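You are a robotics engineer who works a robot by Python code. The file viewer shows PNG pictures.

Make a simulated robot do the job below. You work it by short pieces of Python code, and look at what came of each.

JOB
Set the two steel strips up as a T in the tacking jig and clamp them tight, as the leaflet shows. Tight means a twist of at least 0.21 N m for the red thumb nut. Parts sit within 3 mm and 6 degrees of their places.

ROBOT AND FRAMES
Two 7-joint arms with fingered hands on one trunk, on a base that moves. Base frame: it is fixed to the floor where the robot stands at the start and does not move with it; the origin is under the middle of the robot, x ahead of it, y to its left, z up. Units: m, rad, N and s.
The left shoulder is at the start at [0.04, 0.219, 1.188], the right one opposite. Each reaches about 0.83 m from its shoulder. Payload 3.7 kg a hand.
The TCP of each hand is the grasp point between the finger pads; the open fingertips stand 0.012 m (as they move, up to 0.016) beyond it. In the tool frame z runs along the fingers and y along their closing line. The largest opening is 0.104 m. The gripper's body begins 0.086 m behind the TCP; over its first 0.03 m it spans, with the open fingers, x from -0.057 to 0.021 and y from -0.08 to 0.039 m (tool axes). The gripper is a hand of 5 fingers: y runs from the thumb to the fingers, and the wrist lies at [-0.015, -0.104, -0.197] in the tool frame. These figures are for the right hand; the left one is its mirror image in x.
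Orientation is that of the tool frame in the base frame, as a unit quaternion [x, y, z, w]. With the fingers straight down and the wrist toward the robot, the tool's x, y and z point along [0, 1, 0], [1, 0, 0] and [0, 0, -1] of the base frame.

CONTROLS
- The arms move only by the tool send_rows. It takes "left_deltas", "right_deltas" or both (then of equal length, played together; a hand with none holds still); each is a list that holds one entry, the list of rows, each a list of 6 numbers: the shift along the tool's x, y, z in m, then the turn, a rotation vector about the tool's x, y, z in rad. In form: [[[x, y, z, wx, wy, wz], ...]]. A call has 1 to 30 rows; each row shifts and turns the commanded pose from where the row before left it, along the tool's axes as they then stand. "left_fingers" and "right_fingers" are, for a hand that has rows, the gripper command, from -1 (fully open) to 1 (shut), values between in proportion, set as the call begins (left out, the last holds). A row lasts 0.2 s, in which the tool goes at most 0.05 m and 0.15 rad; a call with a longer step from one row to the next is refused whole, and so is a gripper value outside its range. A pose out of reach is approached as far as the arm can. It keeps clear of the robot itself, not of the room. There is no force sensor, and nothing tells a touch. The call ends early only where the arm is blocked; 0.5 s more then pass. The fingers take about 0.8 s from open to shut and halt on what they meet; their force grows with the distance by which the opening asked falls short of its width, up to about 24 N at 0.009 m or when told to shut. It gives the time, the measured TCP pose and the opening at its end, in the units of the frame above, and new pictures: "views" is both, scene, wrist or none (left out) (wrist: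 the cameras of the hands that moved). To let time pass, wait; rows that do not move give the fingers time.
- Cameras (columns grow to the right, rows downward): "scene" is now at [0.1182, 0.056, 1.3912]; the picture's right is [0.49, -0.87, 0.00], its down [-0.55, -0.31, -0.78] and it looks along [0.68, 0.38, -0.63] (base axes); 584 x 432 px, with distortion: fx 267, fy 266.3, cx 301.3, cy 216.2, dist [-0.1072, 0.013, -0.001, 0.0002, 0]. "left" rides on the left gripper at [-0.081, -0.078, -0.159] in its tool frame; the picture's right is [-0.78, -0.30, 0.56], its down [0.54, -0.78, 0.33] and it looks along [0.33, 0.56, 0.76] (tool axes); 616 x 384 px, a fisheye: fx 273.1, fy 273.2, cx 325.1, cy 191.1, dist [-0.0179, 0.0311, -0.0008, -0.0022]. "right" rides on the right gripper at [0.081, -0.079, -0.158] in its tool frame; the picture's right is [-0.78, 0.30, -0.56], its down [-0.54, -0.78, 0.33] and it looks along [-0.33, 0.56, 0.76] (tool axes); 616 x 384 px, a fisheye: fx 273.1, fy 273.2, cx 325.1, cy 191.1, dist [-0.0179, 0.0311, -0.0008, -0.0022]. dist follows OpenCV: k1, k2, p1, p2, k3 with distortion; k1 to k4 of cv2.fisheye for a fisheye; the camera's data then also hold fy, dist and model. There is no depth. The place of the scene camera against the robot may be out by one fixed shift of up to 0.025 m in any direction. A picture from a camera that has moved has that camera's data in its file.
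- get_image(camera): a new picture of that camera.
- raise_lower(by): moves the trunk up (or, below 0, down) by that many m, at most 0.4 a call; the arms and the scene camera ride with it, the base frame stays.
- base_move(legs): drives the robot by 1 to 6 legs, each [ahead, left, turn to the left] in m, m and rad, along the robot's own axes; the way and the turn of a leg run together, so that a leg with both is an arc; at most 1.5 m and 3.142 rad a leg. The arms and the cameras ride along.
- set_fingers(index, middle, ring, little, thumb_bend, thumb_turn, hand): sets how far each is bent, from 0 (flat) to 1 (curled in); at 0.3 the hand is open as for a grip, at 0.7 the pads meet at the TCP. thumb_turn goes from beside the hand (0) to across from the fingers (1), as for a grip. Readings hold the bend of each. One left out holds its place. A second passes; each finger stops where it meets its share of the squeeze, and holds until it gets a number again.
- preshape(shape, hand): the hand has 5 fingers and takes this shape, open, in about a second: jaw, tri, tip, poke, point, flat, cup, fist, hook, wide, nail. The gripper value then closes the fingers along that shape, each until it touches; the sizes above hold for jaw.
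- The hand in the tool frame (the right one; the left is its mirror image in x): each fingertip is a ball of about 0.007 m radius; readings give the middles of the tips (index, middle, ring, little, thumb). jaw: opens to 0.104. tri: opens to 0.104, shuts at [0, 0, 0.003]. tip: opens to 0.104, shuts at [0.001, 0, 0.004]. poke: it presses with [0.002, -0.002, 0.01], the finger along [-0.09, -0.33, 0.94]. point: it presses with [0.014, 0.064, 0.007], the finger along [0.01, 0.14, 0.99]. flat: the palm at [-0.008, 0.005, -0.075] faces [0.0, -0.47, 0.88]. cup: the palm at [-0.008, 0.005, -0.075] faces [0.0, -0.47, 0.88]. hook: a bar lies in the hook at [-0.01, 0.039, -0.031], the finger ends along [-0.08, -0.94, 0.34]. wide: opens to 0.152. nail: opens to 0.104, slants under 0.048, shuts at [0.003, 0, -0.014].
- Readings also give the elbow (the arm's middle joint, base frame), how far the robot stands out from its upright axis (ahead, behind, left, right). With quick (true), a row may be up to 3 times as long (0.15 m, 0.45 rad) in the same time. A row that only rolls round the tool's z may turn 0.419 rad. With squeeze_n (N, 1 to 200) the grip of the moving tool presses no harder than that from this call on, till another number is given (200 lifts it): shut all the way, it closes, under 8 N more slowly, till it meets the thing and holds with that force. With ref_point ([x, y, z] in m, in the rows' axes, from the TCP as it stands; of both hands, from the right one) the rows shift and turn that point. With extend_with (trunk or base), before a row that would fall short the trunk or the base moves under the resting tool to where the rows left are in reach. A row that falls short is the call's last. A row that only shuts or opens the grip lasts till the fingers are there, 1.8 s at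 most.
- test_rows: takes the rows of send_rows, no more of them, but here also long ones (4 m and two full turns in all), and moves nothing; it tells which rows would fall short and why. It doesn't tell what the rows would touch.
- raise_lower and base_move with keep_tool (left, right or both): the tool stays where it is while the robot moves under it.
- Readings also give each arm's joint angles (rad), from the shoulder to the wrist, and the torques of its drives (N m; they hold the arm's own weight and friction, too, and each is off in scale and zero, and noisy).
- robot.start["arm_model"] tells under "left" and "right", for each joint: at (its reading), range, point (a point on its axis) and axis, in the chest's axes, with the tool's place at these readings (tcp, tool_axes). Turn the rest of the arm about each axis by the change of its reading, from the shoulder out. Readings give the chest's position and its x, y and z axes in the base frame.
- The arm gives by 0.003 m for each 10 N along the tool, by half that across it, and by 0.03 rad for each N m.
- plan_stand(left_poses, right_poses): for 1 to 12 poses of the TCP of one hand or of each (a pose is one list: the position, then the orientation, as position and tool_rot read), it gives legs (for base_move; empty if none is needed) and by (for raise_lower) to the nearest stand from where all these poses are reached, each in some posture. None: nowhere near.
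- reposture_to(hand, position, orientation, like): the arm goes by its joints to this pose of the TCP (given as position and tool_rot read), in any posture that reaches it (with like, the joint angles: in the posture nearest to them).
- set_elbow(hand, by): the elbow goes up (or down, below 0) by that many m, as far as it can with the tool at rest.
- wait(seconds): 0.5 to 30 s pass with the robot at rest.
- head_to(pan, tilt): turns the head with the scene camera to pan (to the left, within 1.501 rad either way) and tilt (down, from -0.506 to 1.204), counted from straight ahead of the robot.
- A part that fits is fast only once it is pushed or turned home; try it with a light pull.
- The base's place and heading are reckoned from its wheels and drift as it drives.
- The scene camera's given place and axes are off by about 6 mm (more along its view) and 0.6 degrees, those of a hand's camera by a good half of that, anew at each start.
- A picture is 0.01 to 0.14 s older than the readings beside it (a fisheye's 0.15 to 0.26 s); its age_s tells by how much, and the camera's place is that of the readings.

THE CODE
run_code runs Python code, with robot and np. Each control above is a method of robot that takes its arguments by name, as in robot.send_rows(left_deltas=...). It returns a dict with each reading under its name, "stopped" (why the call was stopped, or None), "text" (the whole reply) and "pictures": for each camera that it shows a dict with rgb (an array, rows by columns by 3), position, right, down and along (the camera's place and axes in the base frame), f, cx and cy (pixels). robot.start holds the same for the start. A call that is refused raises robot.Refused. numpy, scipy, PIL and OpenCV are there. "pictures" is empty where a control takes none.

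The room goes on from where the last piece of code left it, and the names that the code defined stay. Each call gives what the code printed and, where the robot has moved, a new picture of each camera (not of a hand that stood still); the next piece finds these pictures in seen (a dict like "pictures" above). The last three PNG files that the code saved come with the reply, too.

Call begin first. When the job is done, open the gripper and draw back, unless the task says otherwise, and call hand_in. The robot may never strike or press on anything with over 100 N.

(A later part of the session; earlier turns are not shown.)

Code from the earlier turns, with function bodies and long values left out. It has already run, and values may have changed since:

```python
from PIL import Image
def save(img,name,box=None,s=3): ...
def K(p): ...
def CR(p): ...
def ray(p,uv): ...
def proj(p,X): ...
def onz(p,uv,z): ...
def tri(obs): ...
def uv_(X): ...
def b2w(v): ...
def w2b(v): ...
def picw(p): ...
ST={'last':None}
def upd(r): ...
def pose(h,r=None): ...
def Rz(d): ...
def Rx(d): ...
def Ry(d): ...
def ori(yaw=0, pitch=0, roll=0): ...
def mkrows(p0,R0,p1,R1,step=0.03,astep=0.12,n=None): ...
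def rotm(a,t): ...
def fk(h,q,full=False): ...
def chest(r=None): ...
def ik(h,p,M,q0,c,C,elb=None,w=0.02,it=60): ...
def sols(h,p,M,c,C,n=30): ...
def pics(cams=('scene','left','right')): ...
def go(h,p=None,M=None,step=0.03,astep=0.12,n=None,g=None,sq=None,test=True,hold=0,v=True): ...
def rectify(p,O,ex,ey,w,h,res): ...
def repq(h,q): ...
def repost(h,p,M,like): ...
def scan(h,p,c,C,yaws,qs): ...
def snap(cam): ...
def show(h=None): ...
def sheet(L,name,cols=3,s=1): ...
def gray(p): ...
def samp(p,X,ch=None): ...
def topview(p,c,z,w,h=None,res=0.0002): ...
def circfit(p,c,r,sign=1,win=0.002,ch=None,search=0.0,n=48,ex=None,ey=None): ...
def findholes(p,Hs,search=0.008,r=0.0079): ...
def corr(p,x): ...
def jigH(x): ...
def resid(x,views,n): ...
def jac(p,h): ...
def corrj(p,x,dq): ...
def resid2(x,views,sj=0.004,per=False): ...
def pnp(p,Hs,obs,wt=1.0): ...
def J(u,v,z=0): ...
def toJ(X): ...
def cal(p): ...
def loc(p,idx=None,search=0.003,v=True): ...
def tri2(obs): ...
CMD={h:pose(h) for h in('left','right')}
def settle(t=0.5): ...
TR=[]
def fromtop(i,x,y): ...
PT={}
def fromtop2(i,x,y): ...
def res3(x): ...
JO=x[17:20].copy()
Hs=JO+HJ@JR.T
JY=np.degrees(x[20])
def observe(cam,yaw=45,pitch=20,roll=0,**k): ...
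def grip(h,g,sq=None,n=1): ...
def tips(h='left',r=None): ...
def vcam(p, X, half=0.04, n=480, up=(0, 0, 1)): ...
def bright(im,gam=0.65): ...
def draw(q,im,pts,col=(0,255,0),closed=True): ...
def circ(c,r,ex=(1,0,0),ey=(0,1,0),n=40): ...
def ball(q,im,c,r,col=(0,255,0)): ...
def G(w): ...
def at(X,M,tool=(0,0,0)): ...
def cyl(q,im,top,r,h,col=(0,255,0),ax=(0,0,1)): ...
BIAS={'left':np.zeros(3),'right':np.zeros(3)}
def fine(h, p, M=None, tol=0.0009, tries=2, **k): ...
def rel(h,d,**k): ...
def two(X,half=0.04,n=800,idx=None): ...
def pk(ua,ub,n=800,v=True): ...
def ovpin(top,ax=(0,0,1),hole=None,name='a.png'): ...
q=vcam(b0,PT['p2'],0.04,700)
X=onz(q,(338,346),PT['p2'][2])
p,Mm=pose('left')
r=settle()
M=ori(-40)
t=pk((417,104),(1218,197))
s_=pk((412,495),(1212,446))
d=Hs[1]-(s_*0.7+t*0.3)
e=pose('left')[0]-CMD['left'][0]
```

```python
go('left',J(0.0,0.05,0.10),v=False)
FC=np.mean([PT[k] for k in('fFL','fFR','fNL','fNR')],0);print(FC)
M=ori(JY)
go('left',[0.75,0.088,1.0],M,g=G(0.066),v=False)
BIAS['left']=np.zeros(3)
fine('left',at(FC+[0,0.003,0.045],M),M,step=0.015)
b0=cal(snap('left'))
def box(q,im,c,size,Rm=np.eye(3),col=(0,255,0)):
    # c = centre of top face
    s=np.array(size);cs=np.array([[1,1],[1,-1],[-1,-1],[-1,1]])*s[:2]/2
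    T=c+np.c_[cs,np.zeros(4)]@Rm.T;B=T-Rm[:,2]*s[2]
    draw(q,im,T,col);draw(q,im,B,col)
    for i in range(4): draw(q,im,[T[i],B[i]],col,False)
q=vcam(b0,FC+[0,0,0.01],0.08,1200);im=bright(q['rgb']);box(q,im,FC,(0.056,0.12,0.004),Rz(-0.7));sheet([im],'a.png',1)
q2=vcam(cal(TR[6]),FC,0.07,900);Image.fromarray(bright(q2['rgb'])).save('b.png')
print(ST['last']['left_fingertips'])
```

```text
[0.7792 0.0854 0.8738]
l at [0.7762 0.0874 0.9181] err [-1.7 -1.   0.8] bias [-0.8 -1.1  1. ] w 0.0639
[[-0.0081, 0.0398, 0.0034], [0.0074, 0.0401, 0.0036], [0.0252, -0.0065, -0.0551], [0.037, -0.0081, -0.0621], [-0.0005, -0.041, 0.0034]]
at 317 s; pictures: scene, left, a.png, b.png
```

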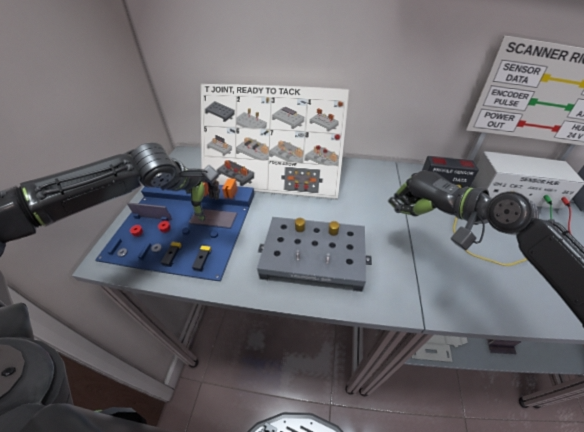

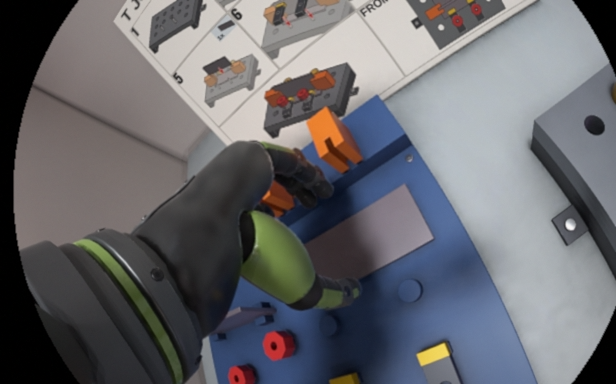

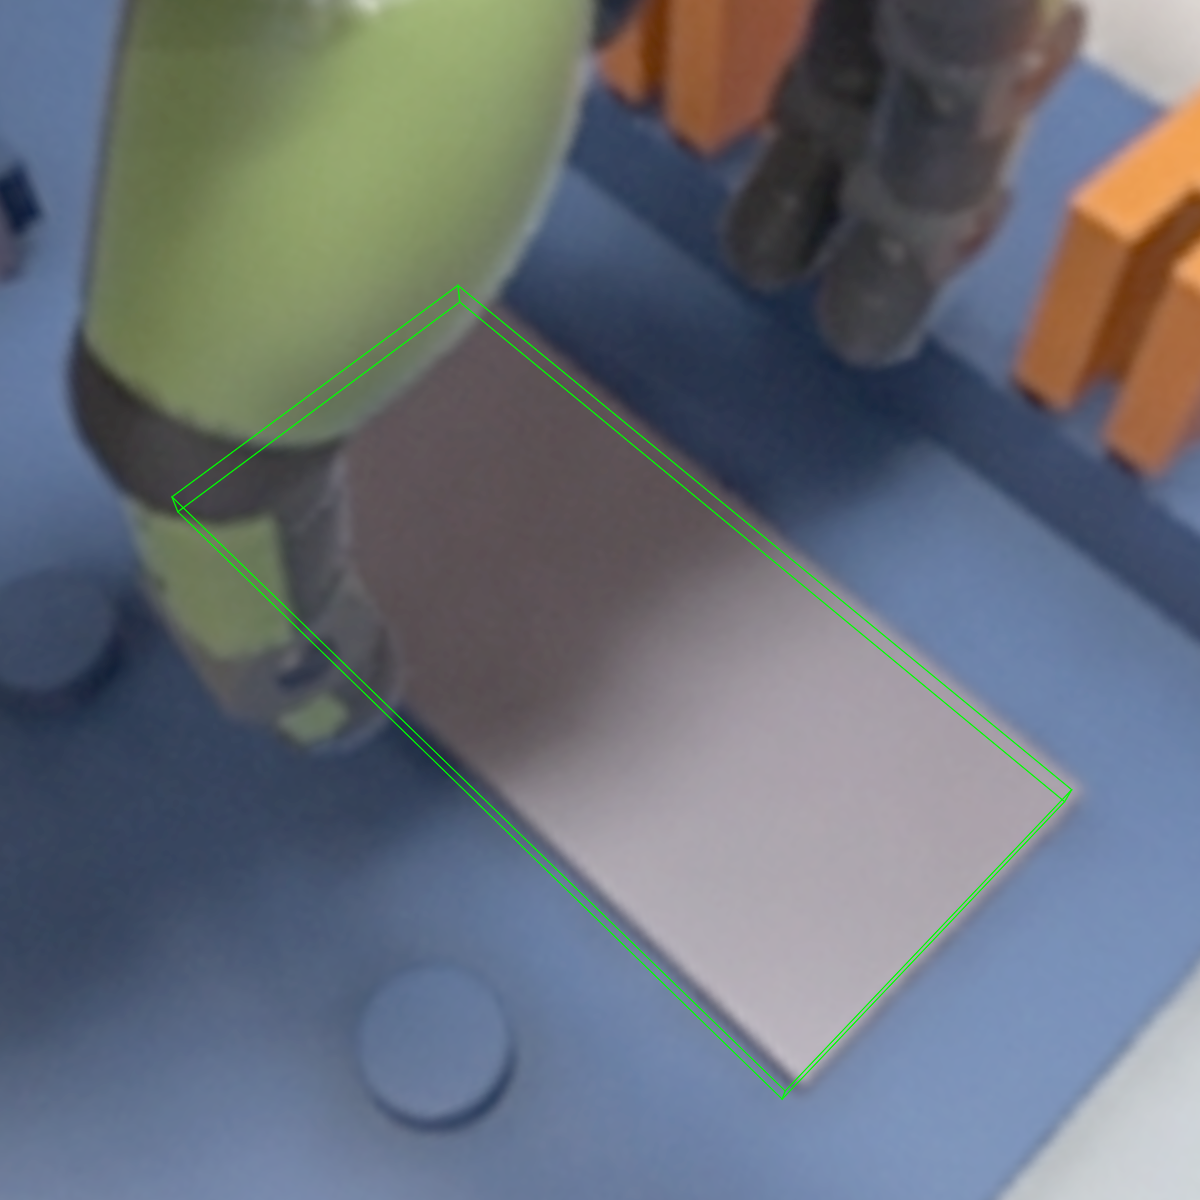

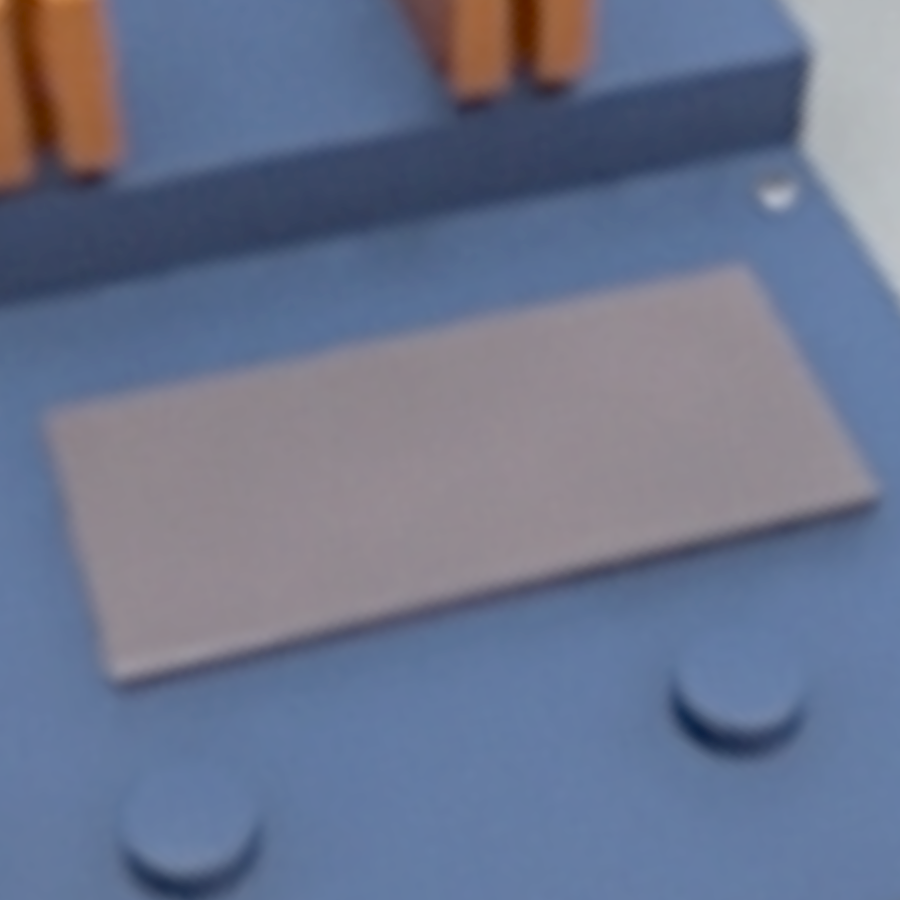

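```python
Xc=np.mean([onz(q,(1080,790),FC[2]),onz(q,(797,1083),FC[2])],0)+Rz(-0.7)@[0,0.06,0];print(Xc)
p,_=pose('left');d=Xc+[-0.001,0.005,0]-p;d[2]=0;print(d)
rel('left',d);rel('left',[0,0,0.886-p[2]],step=0.006);settle();show('left')
for i in range(7):
    rel('left',[0,0,-0.0015],v=False,test=False);r=settle();p,_=pose('left');print(round(CMD['left'][0][2],4),p,r['left_joint torques'],np.array(r['left_fingertips'])[[0,1,4],2])
    if p[2]-CMD['left'][0][2]>0.0015: break
b0=cal(snap('left'))
q=vcam(b0,FC+[0,0,0.01],0.08,1200);im=bright(q['rgb']);sheet([im],'a.png',1)
```

```text
[0.7804 0.0847 0.8738]
[0.0031 0.0023 0.    ]
l p [0.781  0.0893 0.9167] err [ 0.7 -0.2 -1.6] [-0.2  0.3 -0. ] w 0.0639 q [ 1.03  1.4  -1.19  1.77  1.   -0.94  0.82] elb [0.43 0.27 1.16]
l p [0.7801 0.0904 0.8854] err [-0.3  0.8 -0.8] [-0.1  0.2 -0. ] w 0.0639 q [ 0.97  1.38 -1.22  1.74  0.94 -0.87  0.87] elb [0.44 0.27 1.15]
l p [0.78   0.0903 0.8853] err [-0.3  0.7 -0.9] [-0.1  0.2 -0. ] w 0.0639 q [ 0.97  1.38 -1.22  1.74  0.94 -0.87  0.87] elb [0.44 0.27 1.15]
0.8847 [0.7804 0.0902 0.8847] [8.86, 6.2, 6.09, 1.19, -0.58, 0.56, 0.03] [0.0034 0.004  0.0034]
0.8832 [0.7803 0.0902 0.8844] [8.16, 6.49, 5.64, 0.95, -0.75, 0.43, 0.11] [0.0034 0.004  0.0034]
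0.8817 [0.7801 0.0887 0.8836] [7.33, 5.57, 4.73, 0.44, -0.57, 0.4, 0.06] [0.0034 0.0039 0.0034]
at 323 s; pictures: scene, left, a.png
```

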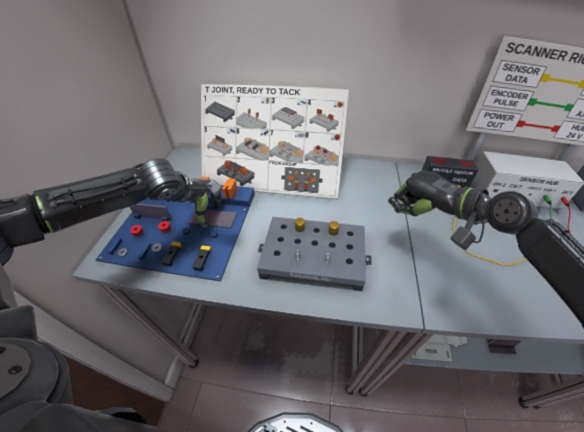

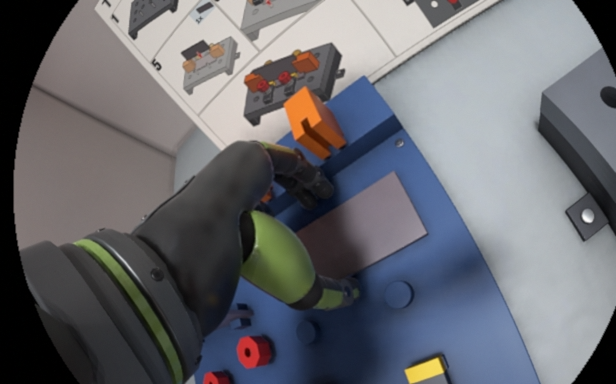

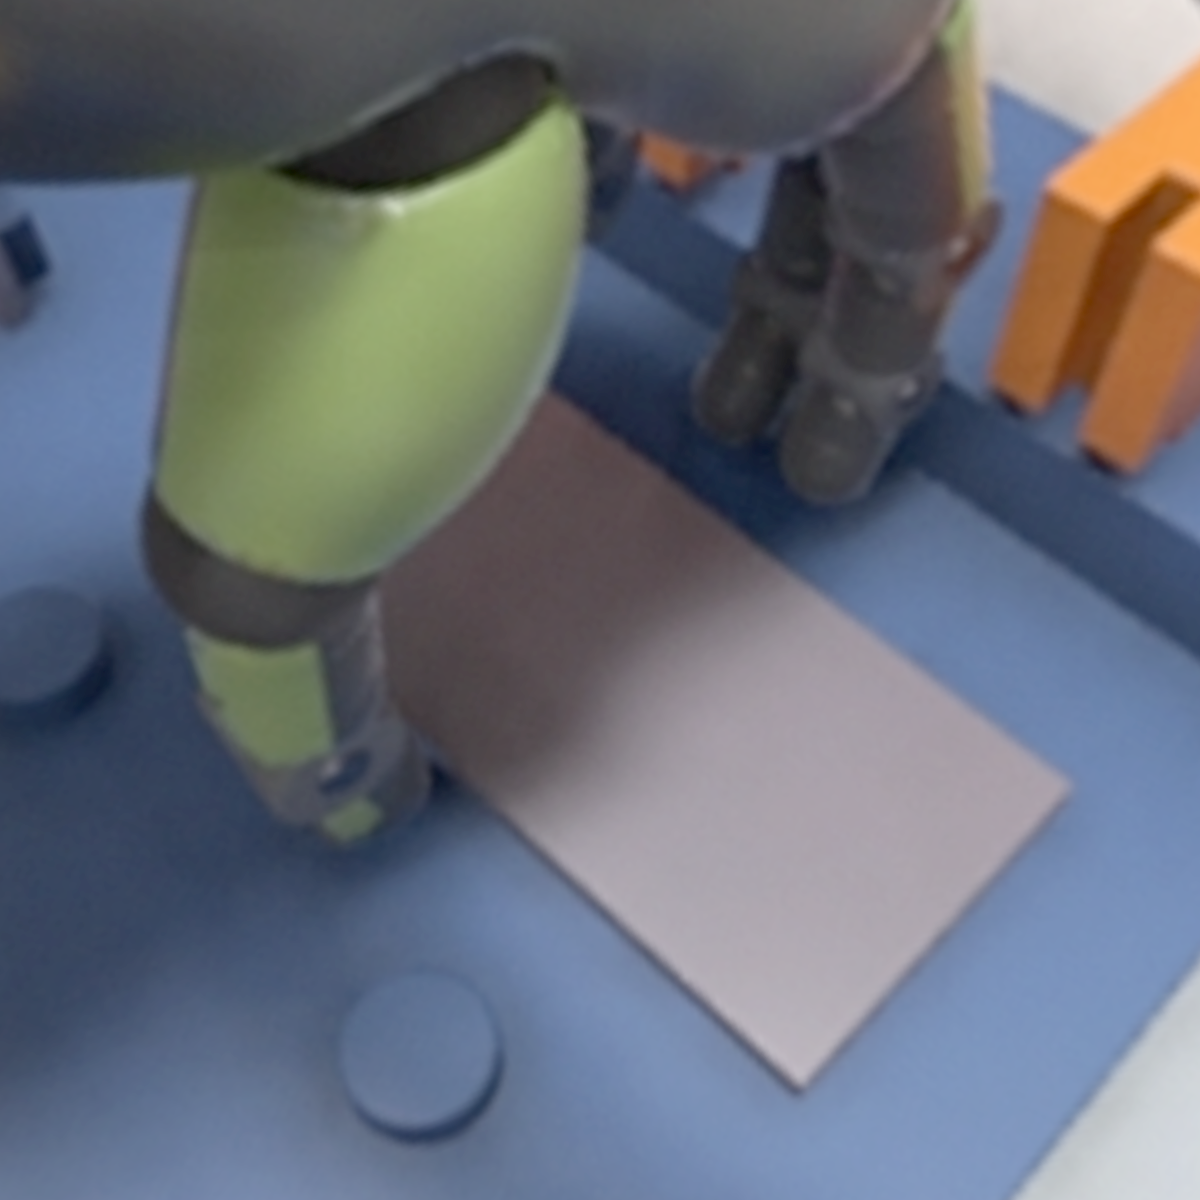

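```python
for i in range(2):
    rel('left',[0,0,-0.0015],v=False,test=False);r=settle();p,_=pose('left');print(round(CMD['left'][0][2],4),p,r['left_joint torques'],np.array(r['left_fingertips'])[[0,1,4]].ravel())
show('left')
a=loc(snap('right'),search=0.005)
q=vcam(a,FC+[0,0,0.02],0.08,1000);im=bright(q['rgb']);box(q,im,FC,(0.056,0.12,0.004),Rz(-0.7))
for t in tips()[[0,1,4]]: ball(q,im,t,0.007)
sheet([im],'a.png',1)
```

```text
0.8802 [0.7783 0.0898 0.8803] [8.77, 5.87, 6.52, -0.15, -0.97, 0.85, 0.1] [-0.0081  0.0398  0.0034  0.0092  0.0389  0.0037 -0.0005 -0.041   0.0034]
0.8787 [0.7792 0.0893 0.8788] [8.96, 5.96, 6.39, 0.11, -0.99, 0.92, 0.1] [-0.0081  0.0398  0.0034  0.0091  0.0388  0.0033 -0.0005 -0.041   0.0034]
l p [0.7792 0.0893 0.8788] err [-1.1 -0.2  0.1] [-0.2 -0.1  0.2] w 0.0643 q [ 0.96  1.38 -1.23  1.74  0.91 -0.86  0.89] elb [0.43 0.26 1.15]
right holes [4, 7, 8, 9, 11] rms 0.06 [ 5.   2.1  0.6 -1.8  2.2 -0.5]
at 325 s; pictures: scene, left, a.png
```

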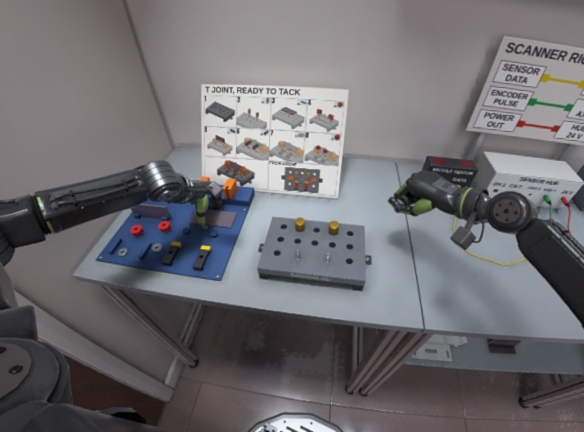

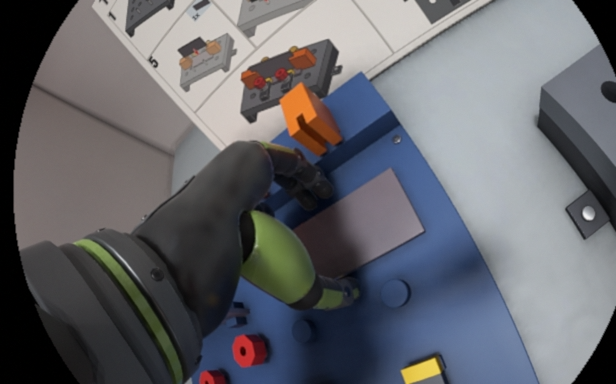

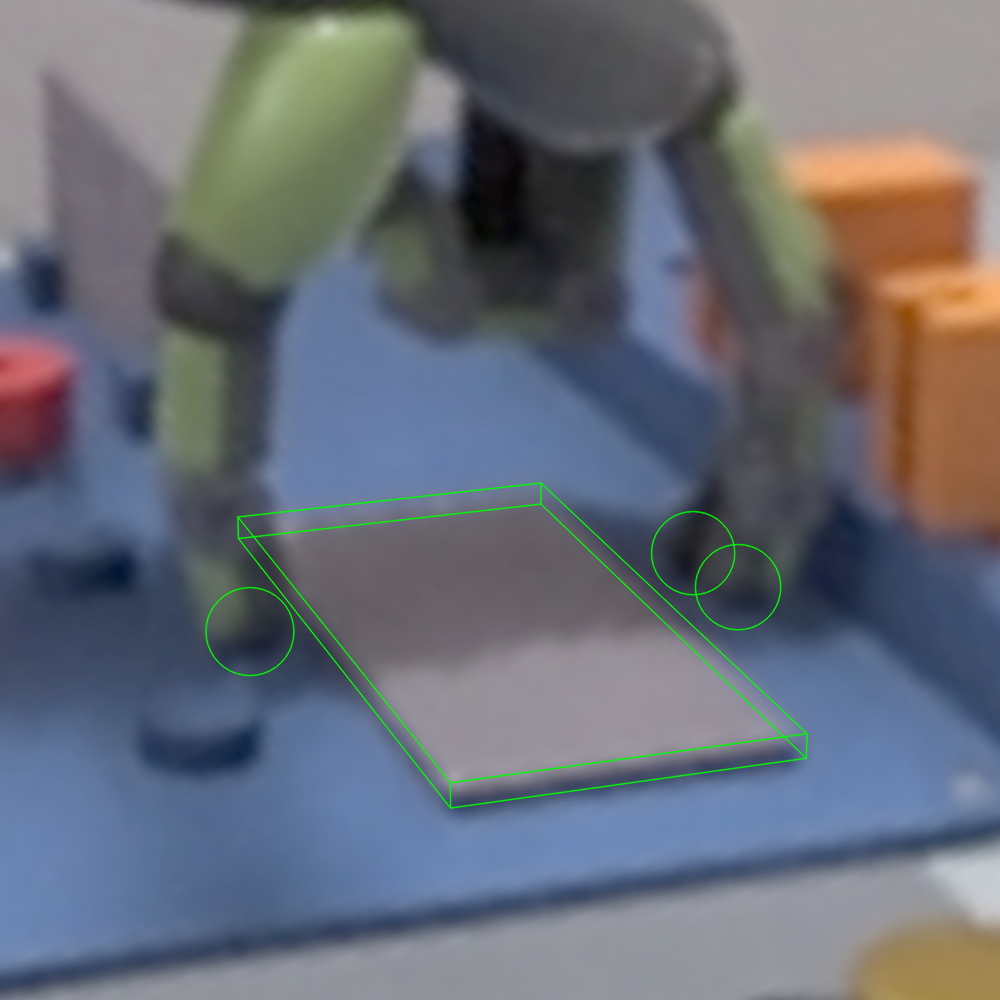

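```python
def touch(h,n=6,dz=0.002,thr=0.003):
    for i in range(n):
        rel(h,[0,0,-dz],v=False,test=False);r=settle();p,_=pose(h);print(round(CMD[h][0][2],4),p,r[h+'_joint torques'],np.array(r[h+'_fingertips'])[[0,1,4],2])
        if p[2]-CMD[h][0][2]>thr: return True
    return False
touch('left',5)
a=loc(snap('right'),search=0.005);b=cal(snap('left'))
ims=[]
for c_ in (a,b):
    q=vcam(c_,FC+[0,0,0.01],0.06,800);im=bright(q['rgb']);ims.append(im)
sheet(ims,'a.png',2)
```

```text
0.8767 [0.7788 0.0897 0.8782] [8.97, 6.22, 6.36, -0.22, -1.11, 1.05, 0.12] [0.0034 0.0042 0.0034]
0.8747 [0.7778 0.0898 0.8782] [8.42, 5.13, 5.76, -0.41, -0.95, 0.93, 0.07] [0.0034 0.0045 0.0034]
right holes [2, 4, 6, 7, 8, 9, 11] rms 0.05 [ 4.8  2.   0.6 -2.1  1.2  0.8]
at 327 s; pictures: scene, a.png
```

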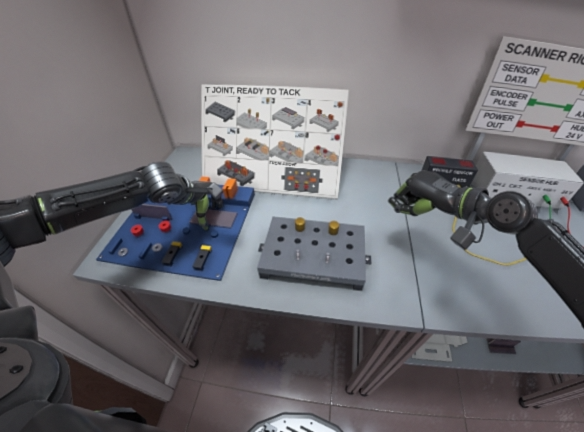

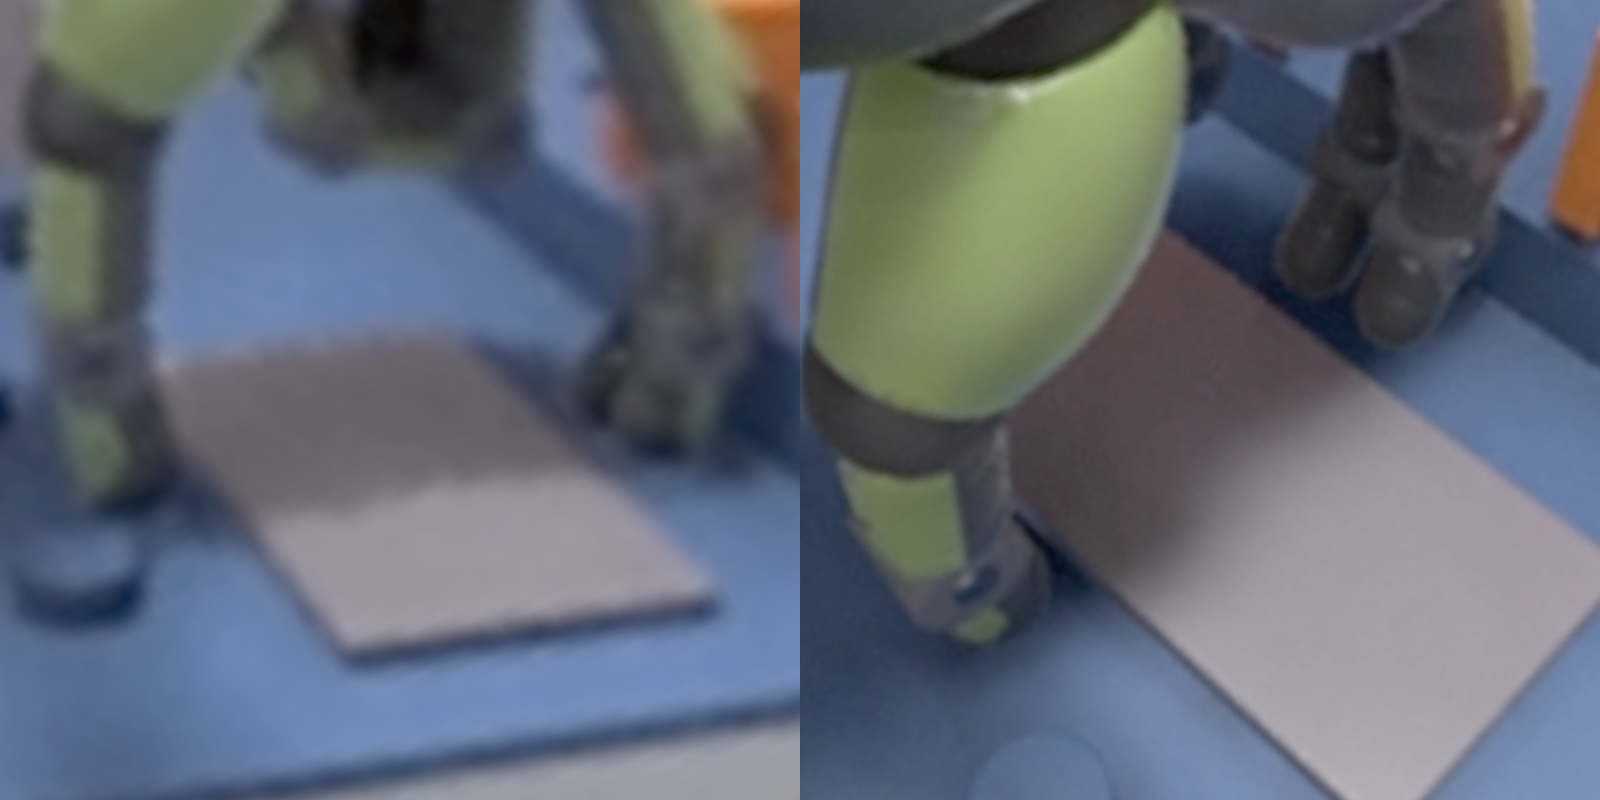

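```python
touch('left',1,0.002);show('left')
```

```text
0.8727 [0.7776 0.09   0.8782] [7.4, 5.54, 4.75, -0.25, -1.01, 0.9, 0.08] [0.0034 0.0045 0.0032]
l p [0.7776 0.09   0.8782] err [-2.7  0.4  5.5] [-0.1 -0.6  0.2] w 0.0642 q [ 0.95  1.38 -1.23  1.74  0.9  -0.85  0.9 ] elb [0.44 0.26 1.15]
at 328 s; pictures: scene
```

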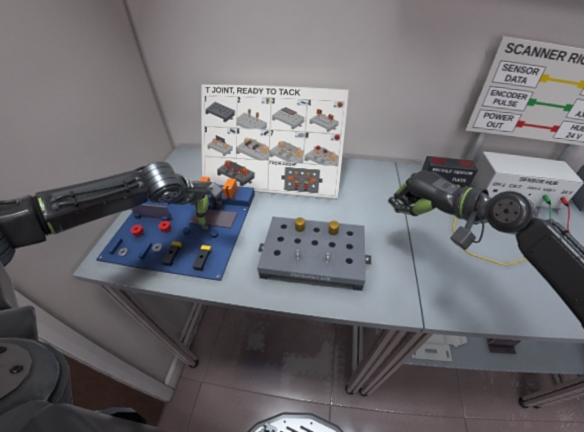

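```python
rel('left',[0,0,0.004]);settle();show('left')
r=grip('left',1,sq=14);r=settle();print(r['left_grip_width'],r['left_fingertips']);show('left')
b0=cal(snap('left'))
rel('left',[0,0,0.012],step=0.003);r=settle();print(r['left_grip_width'],r['left_fingertips'])
a=loc(snap('right'),search=0.005);b=cal(snap('left'))
ims=[]
for c_ in (a,b0,b):
    q=vcam(c_,FC+[0,0,0.01],0.08,640);im=bright(q['rgb']);ims.append(im)
sheet(ims,'a.png',3)
```

```text
l p [0.7772 0.0897 0.8785] err [-3.1  0.2  1.8] [-0.1 -0.3  0. ] w 0.0673 q [ 0.95  1.38 -1.23  1.74  0.9  -0.85  0.9 ] elb [0.44 0.26 1.15]
l p [0.7773 0.0897 0.8786] err [-3.   0.1  1.9] [-0.  -0.2  0. ] w 0.0681 q [ 0.95  1.38 -1.23  1.74  0.91 -0.86  0.9 ] elb [0.44 0.26 1.15]
0.0491 [[-0.0081, 0.0292, 0.0045], [0.0089, 0.0288, 0.0045], [0.0252, -0.0074, -0.0588], [0.036, -0.0063, -0.0656], [-0.0006, -0.0345, 0.0028]]
l p [0.7802 0.0887 0.8786] err [-0.1 -0.9  1.9] [-0.2  0.  -0. ] w 0.0491 q [ 0.96  1.37 -1.22  1.73  0.92 -0.86  0.88] elb [0.44 0.26 1.15]
l p [0.7808 0.0901 0.8883] err [ 0.5  0.5 -0.4] [-0.1  0.2  0. ] w 0.026 q [ 0.97  1.38 -1.21  1.74  0.94 -0.88  0.86] elb [0.43 0.26 1.15]
0.0103 [[-0.0092, 0.009, 0.004], [0.0095, 0.0094, 0.0048], [0.0252, -0.0069, -0.055], [0.0365, -0.008, -0.0627], [0.0003, -0.0149, 0.003]]
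right holes [2, 4, 5, 6, 7, 8, 9, 11] rms 0.05 [ 5.3  3.3 -0.9 -3.6  1.  -1.1]
at 333 s; pictures: scene, left, a.png
```

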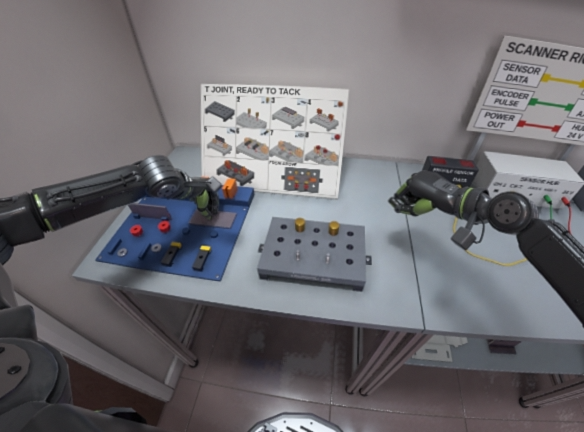

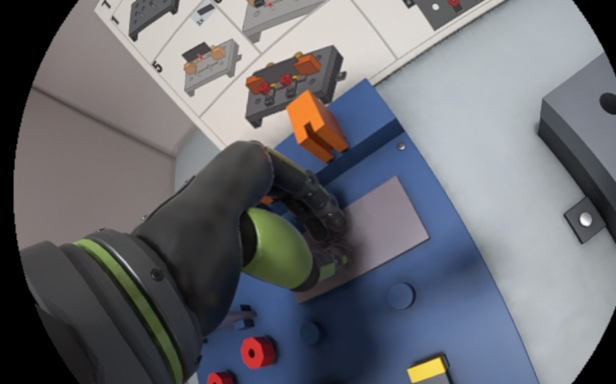

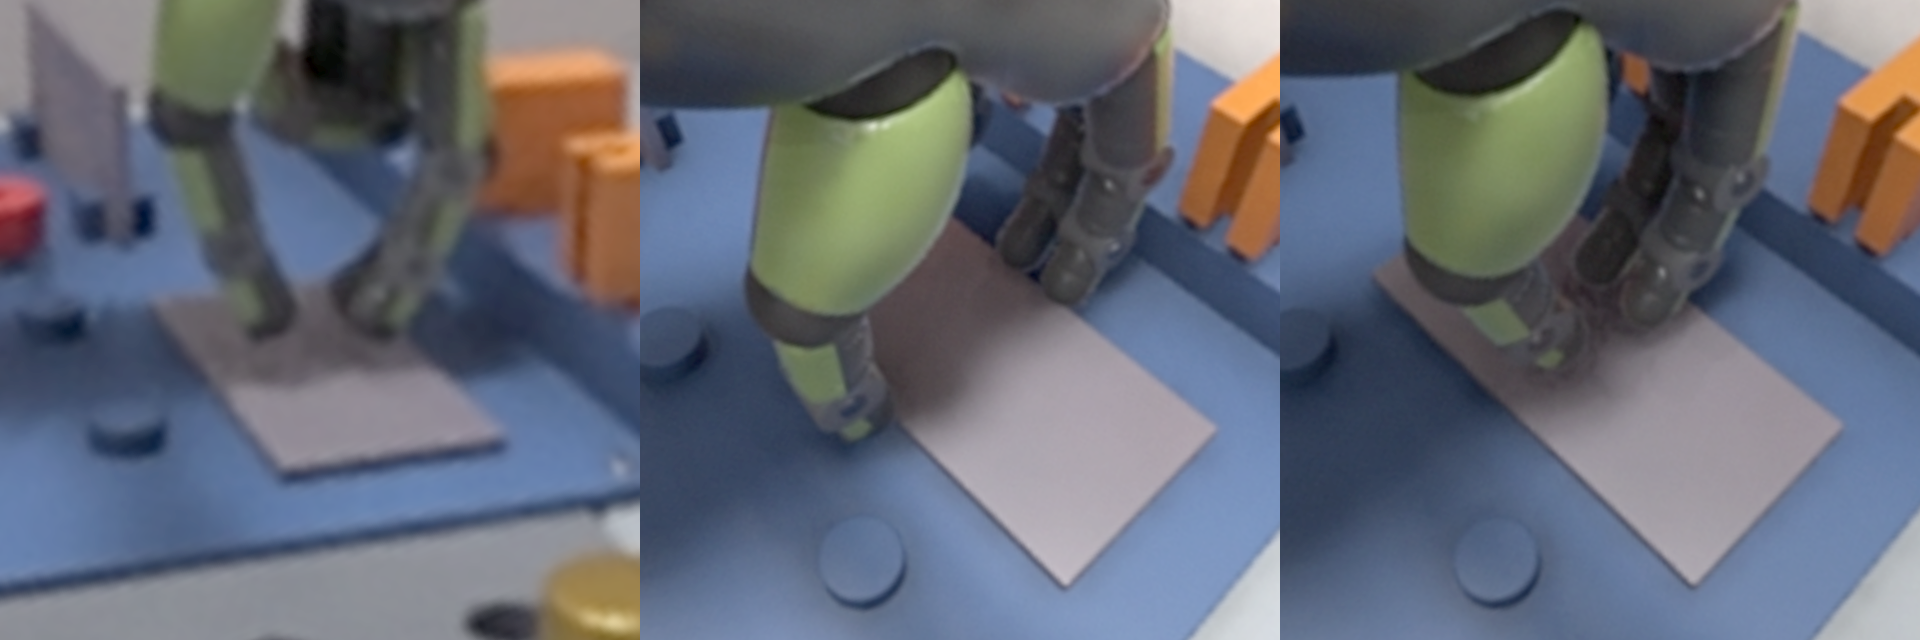

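```python
go('left',[0.76,0.08,1.01],g=G(0.05),v=False)
Mv=ori(-20)
go('left',[0.70,-0.25,1.0],Mv,v=False)
go('left',[0.665,-0.28,0.965],Mv)
ims=[];NS=[]
upd(robot.preshape(shape='nail',hand='left'))
for w in (0.072,0.064,0.058,0.052,0.046,0.025):
    grip('left',G(w));r=settle();a=loc(snap('right'),search=0.005,v=False)
    print(w,r['left_grip_width'],r['left_bend'],np.array(r['left_fingertips'])[[0,4]].tolist());NS.append((w,r,a))
    q=vcam(a,pose('left')[0]+[0,0,0.01],0.06,900);im=bright(q['rgb'],0.55)
    ims.append(im[250:700])
sheet(ims,'a.png',2)
```

```text
l p [ 0.6653 -0.2808  0.9656] err [ 0.3 -0.8  0.6] [ 0.1  0.3 -0.1] w 0.0498 q [ 1.24  0.56 -1.27  2.    0.74 -1.6   1.24] elb [0.58 0.06 1.1 ]
0.072 0.0748 [0.42, 0.93, 0.95, 0.96, 0.41, 1.0] [[0.0003, 0.0426, 0.0034], [0.0002, -0.0439, 0.0029]]
0.064 0.0644 [0.47, 0.93, 0.95, 0.96, 0.4, 1.0] [[0.0001, 0.0387, -0.0023], [0.0001, -0.0398, -0.0032]]
0.058 0.0576 [0.52, 0.93, 0.95, 0.96, 0.38, 1.0] [[-0.0002, 0.0361, -0.0063], [0.0004, -0.037, -0.0082]]
0.052 0.0523 [0.57, 0.93, 0.95, 0.96, 0.38, 1.0] [[-0.0002, 0.0329, -0.0108], [0.0003, -0.0341, -0.012]]
0.046 0.0458 [0.61, 0.93, 0.95, 0.96, 0.39, 1.0] [[-0.0009, 0.0299, -0.0143], [-0.0007, -0.0318, -0.015]]
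0.025 0.0247 [0.71, 0.93, 0.95, 0.96, 0.5, 1.0] [[-0.0015, 0.0183, -0.0145], [-0.0026, -0.0207, -0.015]]
at 350 s; pictures: scene, left, a.png
```

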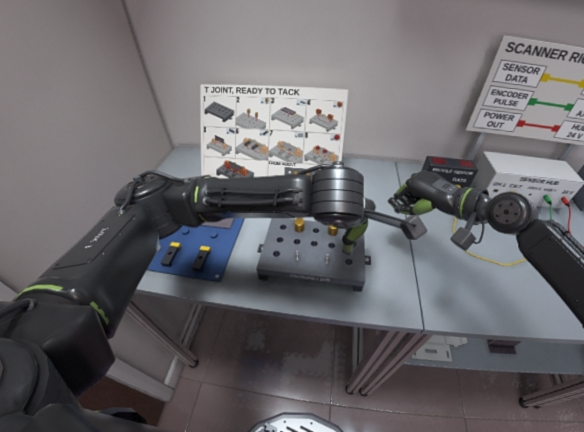

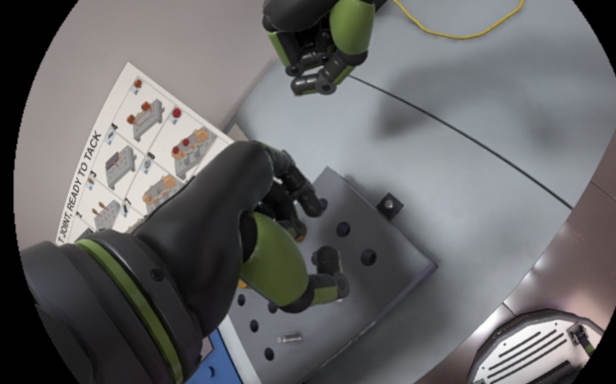

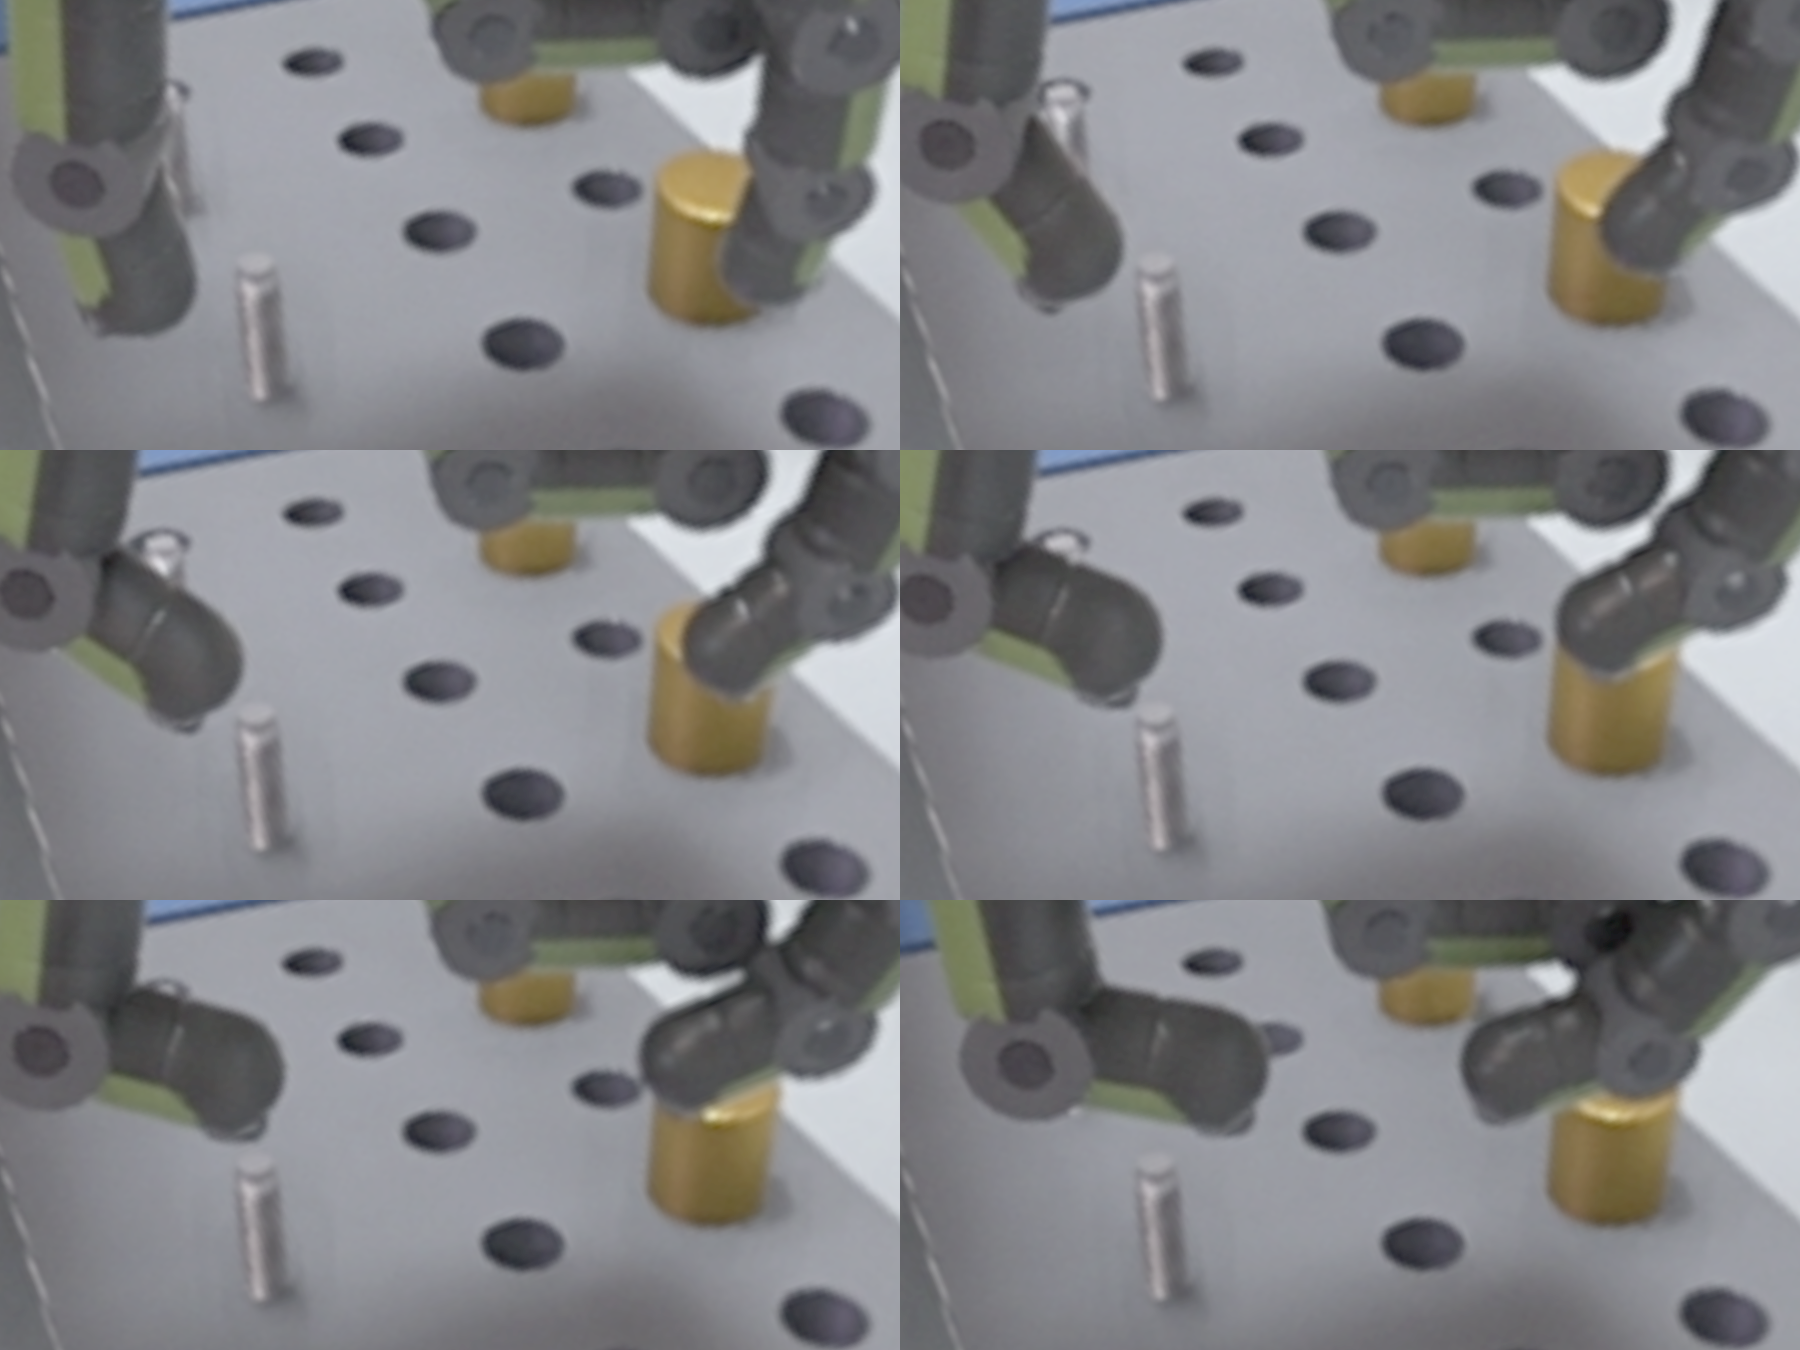

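```python
go('left',[0.68,-0.25,1.02],g=G(0.054),v=False)
M=ori(-0.7)
go('left',[0.75,0.085,1.0],M,v=False)
BIAS['left']=np.zeros(3)
fine('left',[0.7795,0.085,0.89],M,step=0.012)
def stripfit(b,c,z,size=(0.056,0.12),yaw=-0.7):
    pass
a=loc(snap('right'),search=0.005,v=False);b=cal(snap('left'))
qa=vcam(a,FC+[0,0,0.01],0.08,900);qb=vcam(b,FC+[0,0,0.01],0.08,900);ims=[]
for q in(qa,qb):
    im=bright(q['rgb']);box(q,im,np.array([0.7804,0.0847,0.8738]),(0.056,0.12,0.004),Rz(-0.7));ims.append(im)
sheet(ims,'a.png',2);print(ST['last']['left_fingertips'])
```

```text
l at [0.7794 0.0839 0.8899] err [-0.1 -1.1 -0.1] bias [0.8 0.5 1.1] w 0.0541
[[-0.0002, 0.0336, -0.0087], [0.0092, -0.004, -0.0482], [0.0256, -0.0077, -0.0562], [0.0371, -0.0081, -0.0617], [0.0003, -0.0351, -0.0101]]
at 359 s; pictures: scene, left, a.png
```

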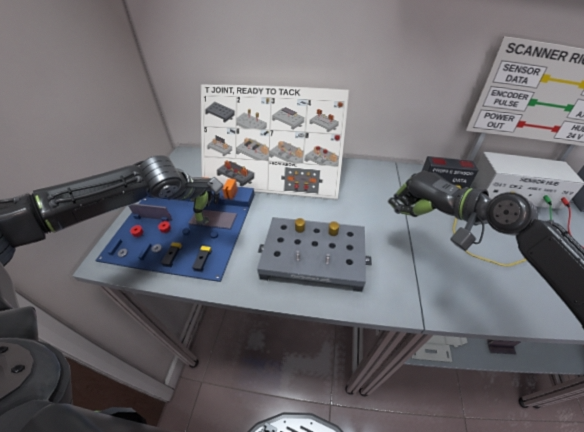

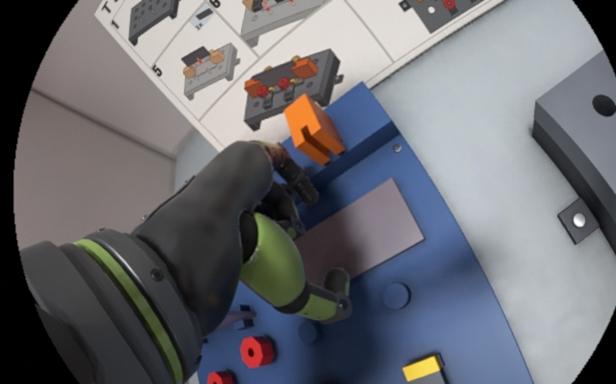

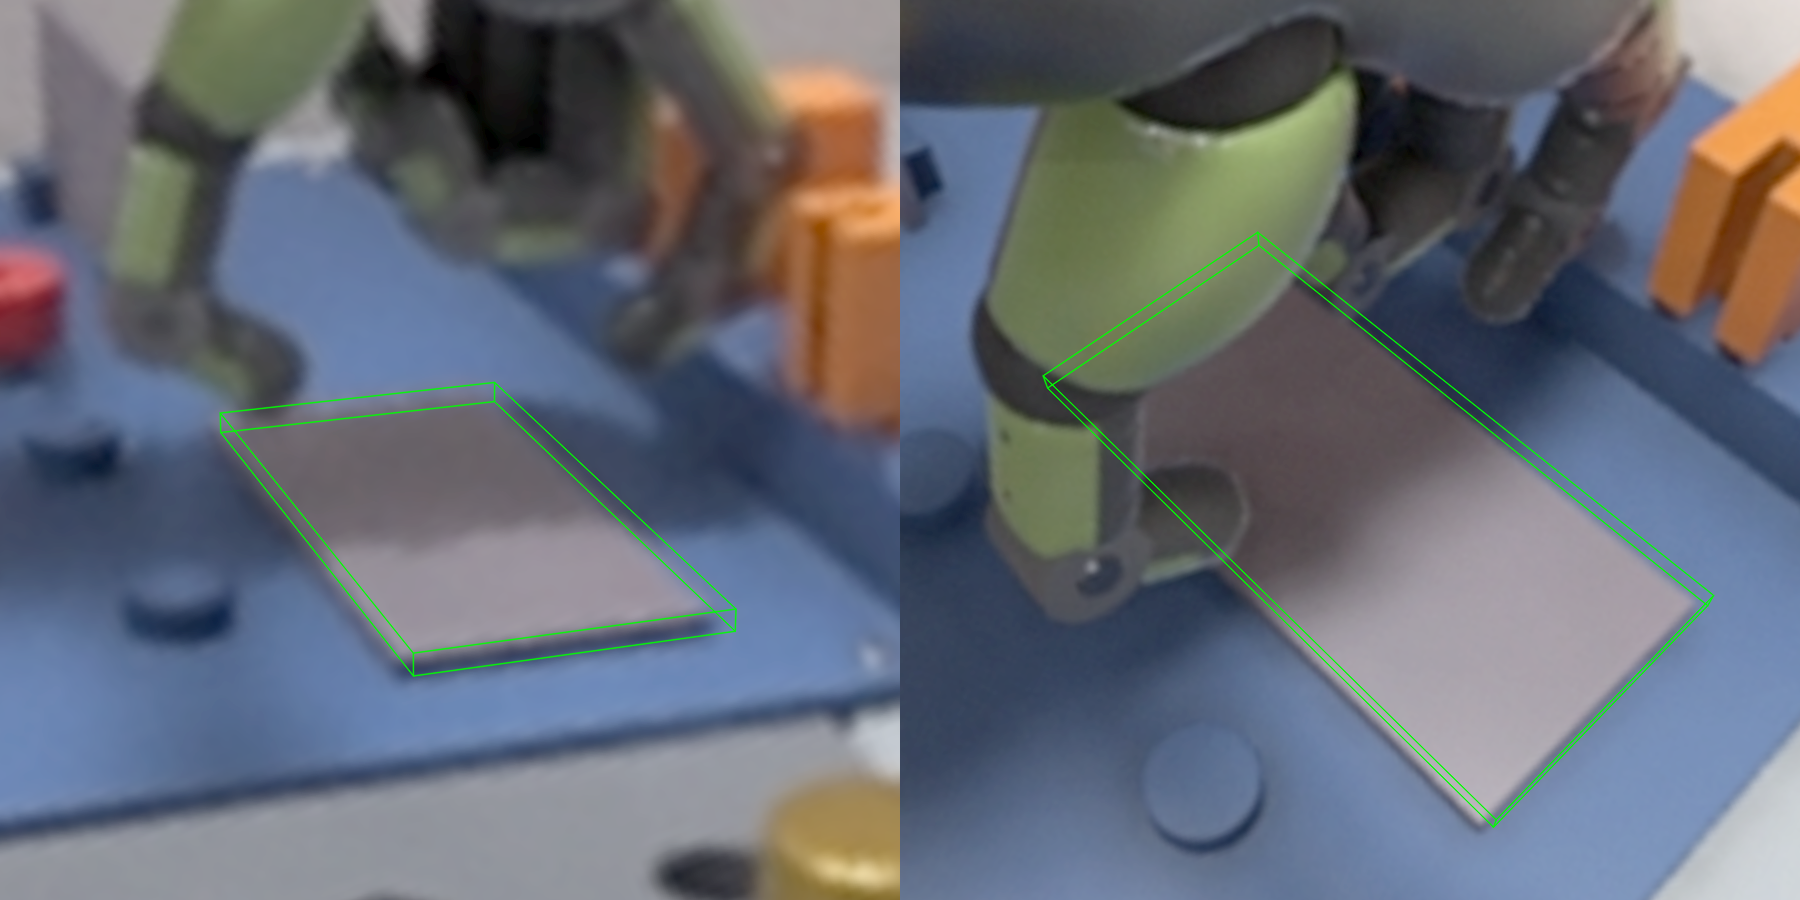

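```python
c1=onz(qb,(799,602),FC[2]);c2=onz(qb,(584,824),FC[2]);print(c1,c2,np.linalg.norm(c1-c2))
Xc=(c1+c2)/2+Rz(-0.7)@[0,0.06,0];print(Xc)
p,_=pose('left');d=Xc+[-0.0004,0,0]-p;d[2]=0.870-p[2];print(d)
rel('left',d,step=0.005);settle()
touch('left',6,0.002,0.0035);show('left')
a=loc(snap('right'),search=0.005,v=False);b=cal(snap('left'))
qa=vcam(a,FC+[0,0,0.01],0.07,900);qb=vcam(b,FC+[0,0,0.01],0.07,900)
sheet([bright(qa['rgb']),bright(qb['rgb'])],'a.png',2)
```

```text
[0.8048 0.0253 0.8738] [0.7498 0.0258 0.8738] 0.05495648027847004
[0.778  0.0855 0.8738]
[-0.0018  0.0016 -0.0199]
l p [0.7773 0.087  0.8697] err [-1.3 -0.1 -1.5] [-0.   0.3 -0. ] w 0.0541 q [ 0.9   1.36 -1.18  1.74  0.89 -0.85  0.9 ] elb [0.44 0.26 1.14]
0.8692 [0.7771 0.0862 0.8686] [9.55, 7.44, 6.5, 1.29, -0.6, 0.45, 0.03] [-0.0087 -0.0482 -0.0101]
0.8672 [0.7777 0.0866 0.8673] [9.27, 7.87, 6.25, 1.26, -0.61, 0.5, 0.06] [-0.0087 -0.0482 -0.0101]
0.8652 [0.7786 0.0859 0.8648] [9.08, 8.07, 6.26, 1.23, -0.54, 0.37, 0.02] [-0.0087 -0.0482 -0.0101]
0.8632 [0.779  0.086  0.8643] [7.85, 7.07, 4.86, 0.79, -0.54, 0.14, 0.0] [-0.0098 -0.0482 -0.0107]
0.8612 [0.7783 0.086  0.8648] [7.11, 6.76, 4.45, 0.94, -0.51, 0.35, 0.08] [-0.0098 -0.0482 -0.0107]
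l p [0.7783 0.086  0.8648] err [-0.2 -1.1  3.6] [ 0.  0. -0.] w 0.0537 q [ 0.88  1.36 -1.18  1.72  0.88 -0.84  0.9 ] elb [0.44 0.26 1.14]
at 366 s; pictures: scene, left, a.png
```

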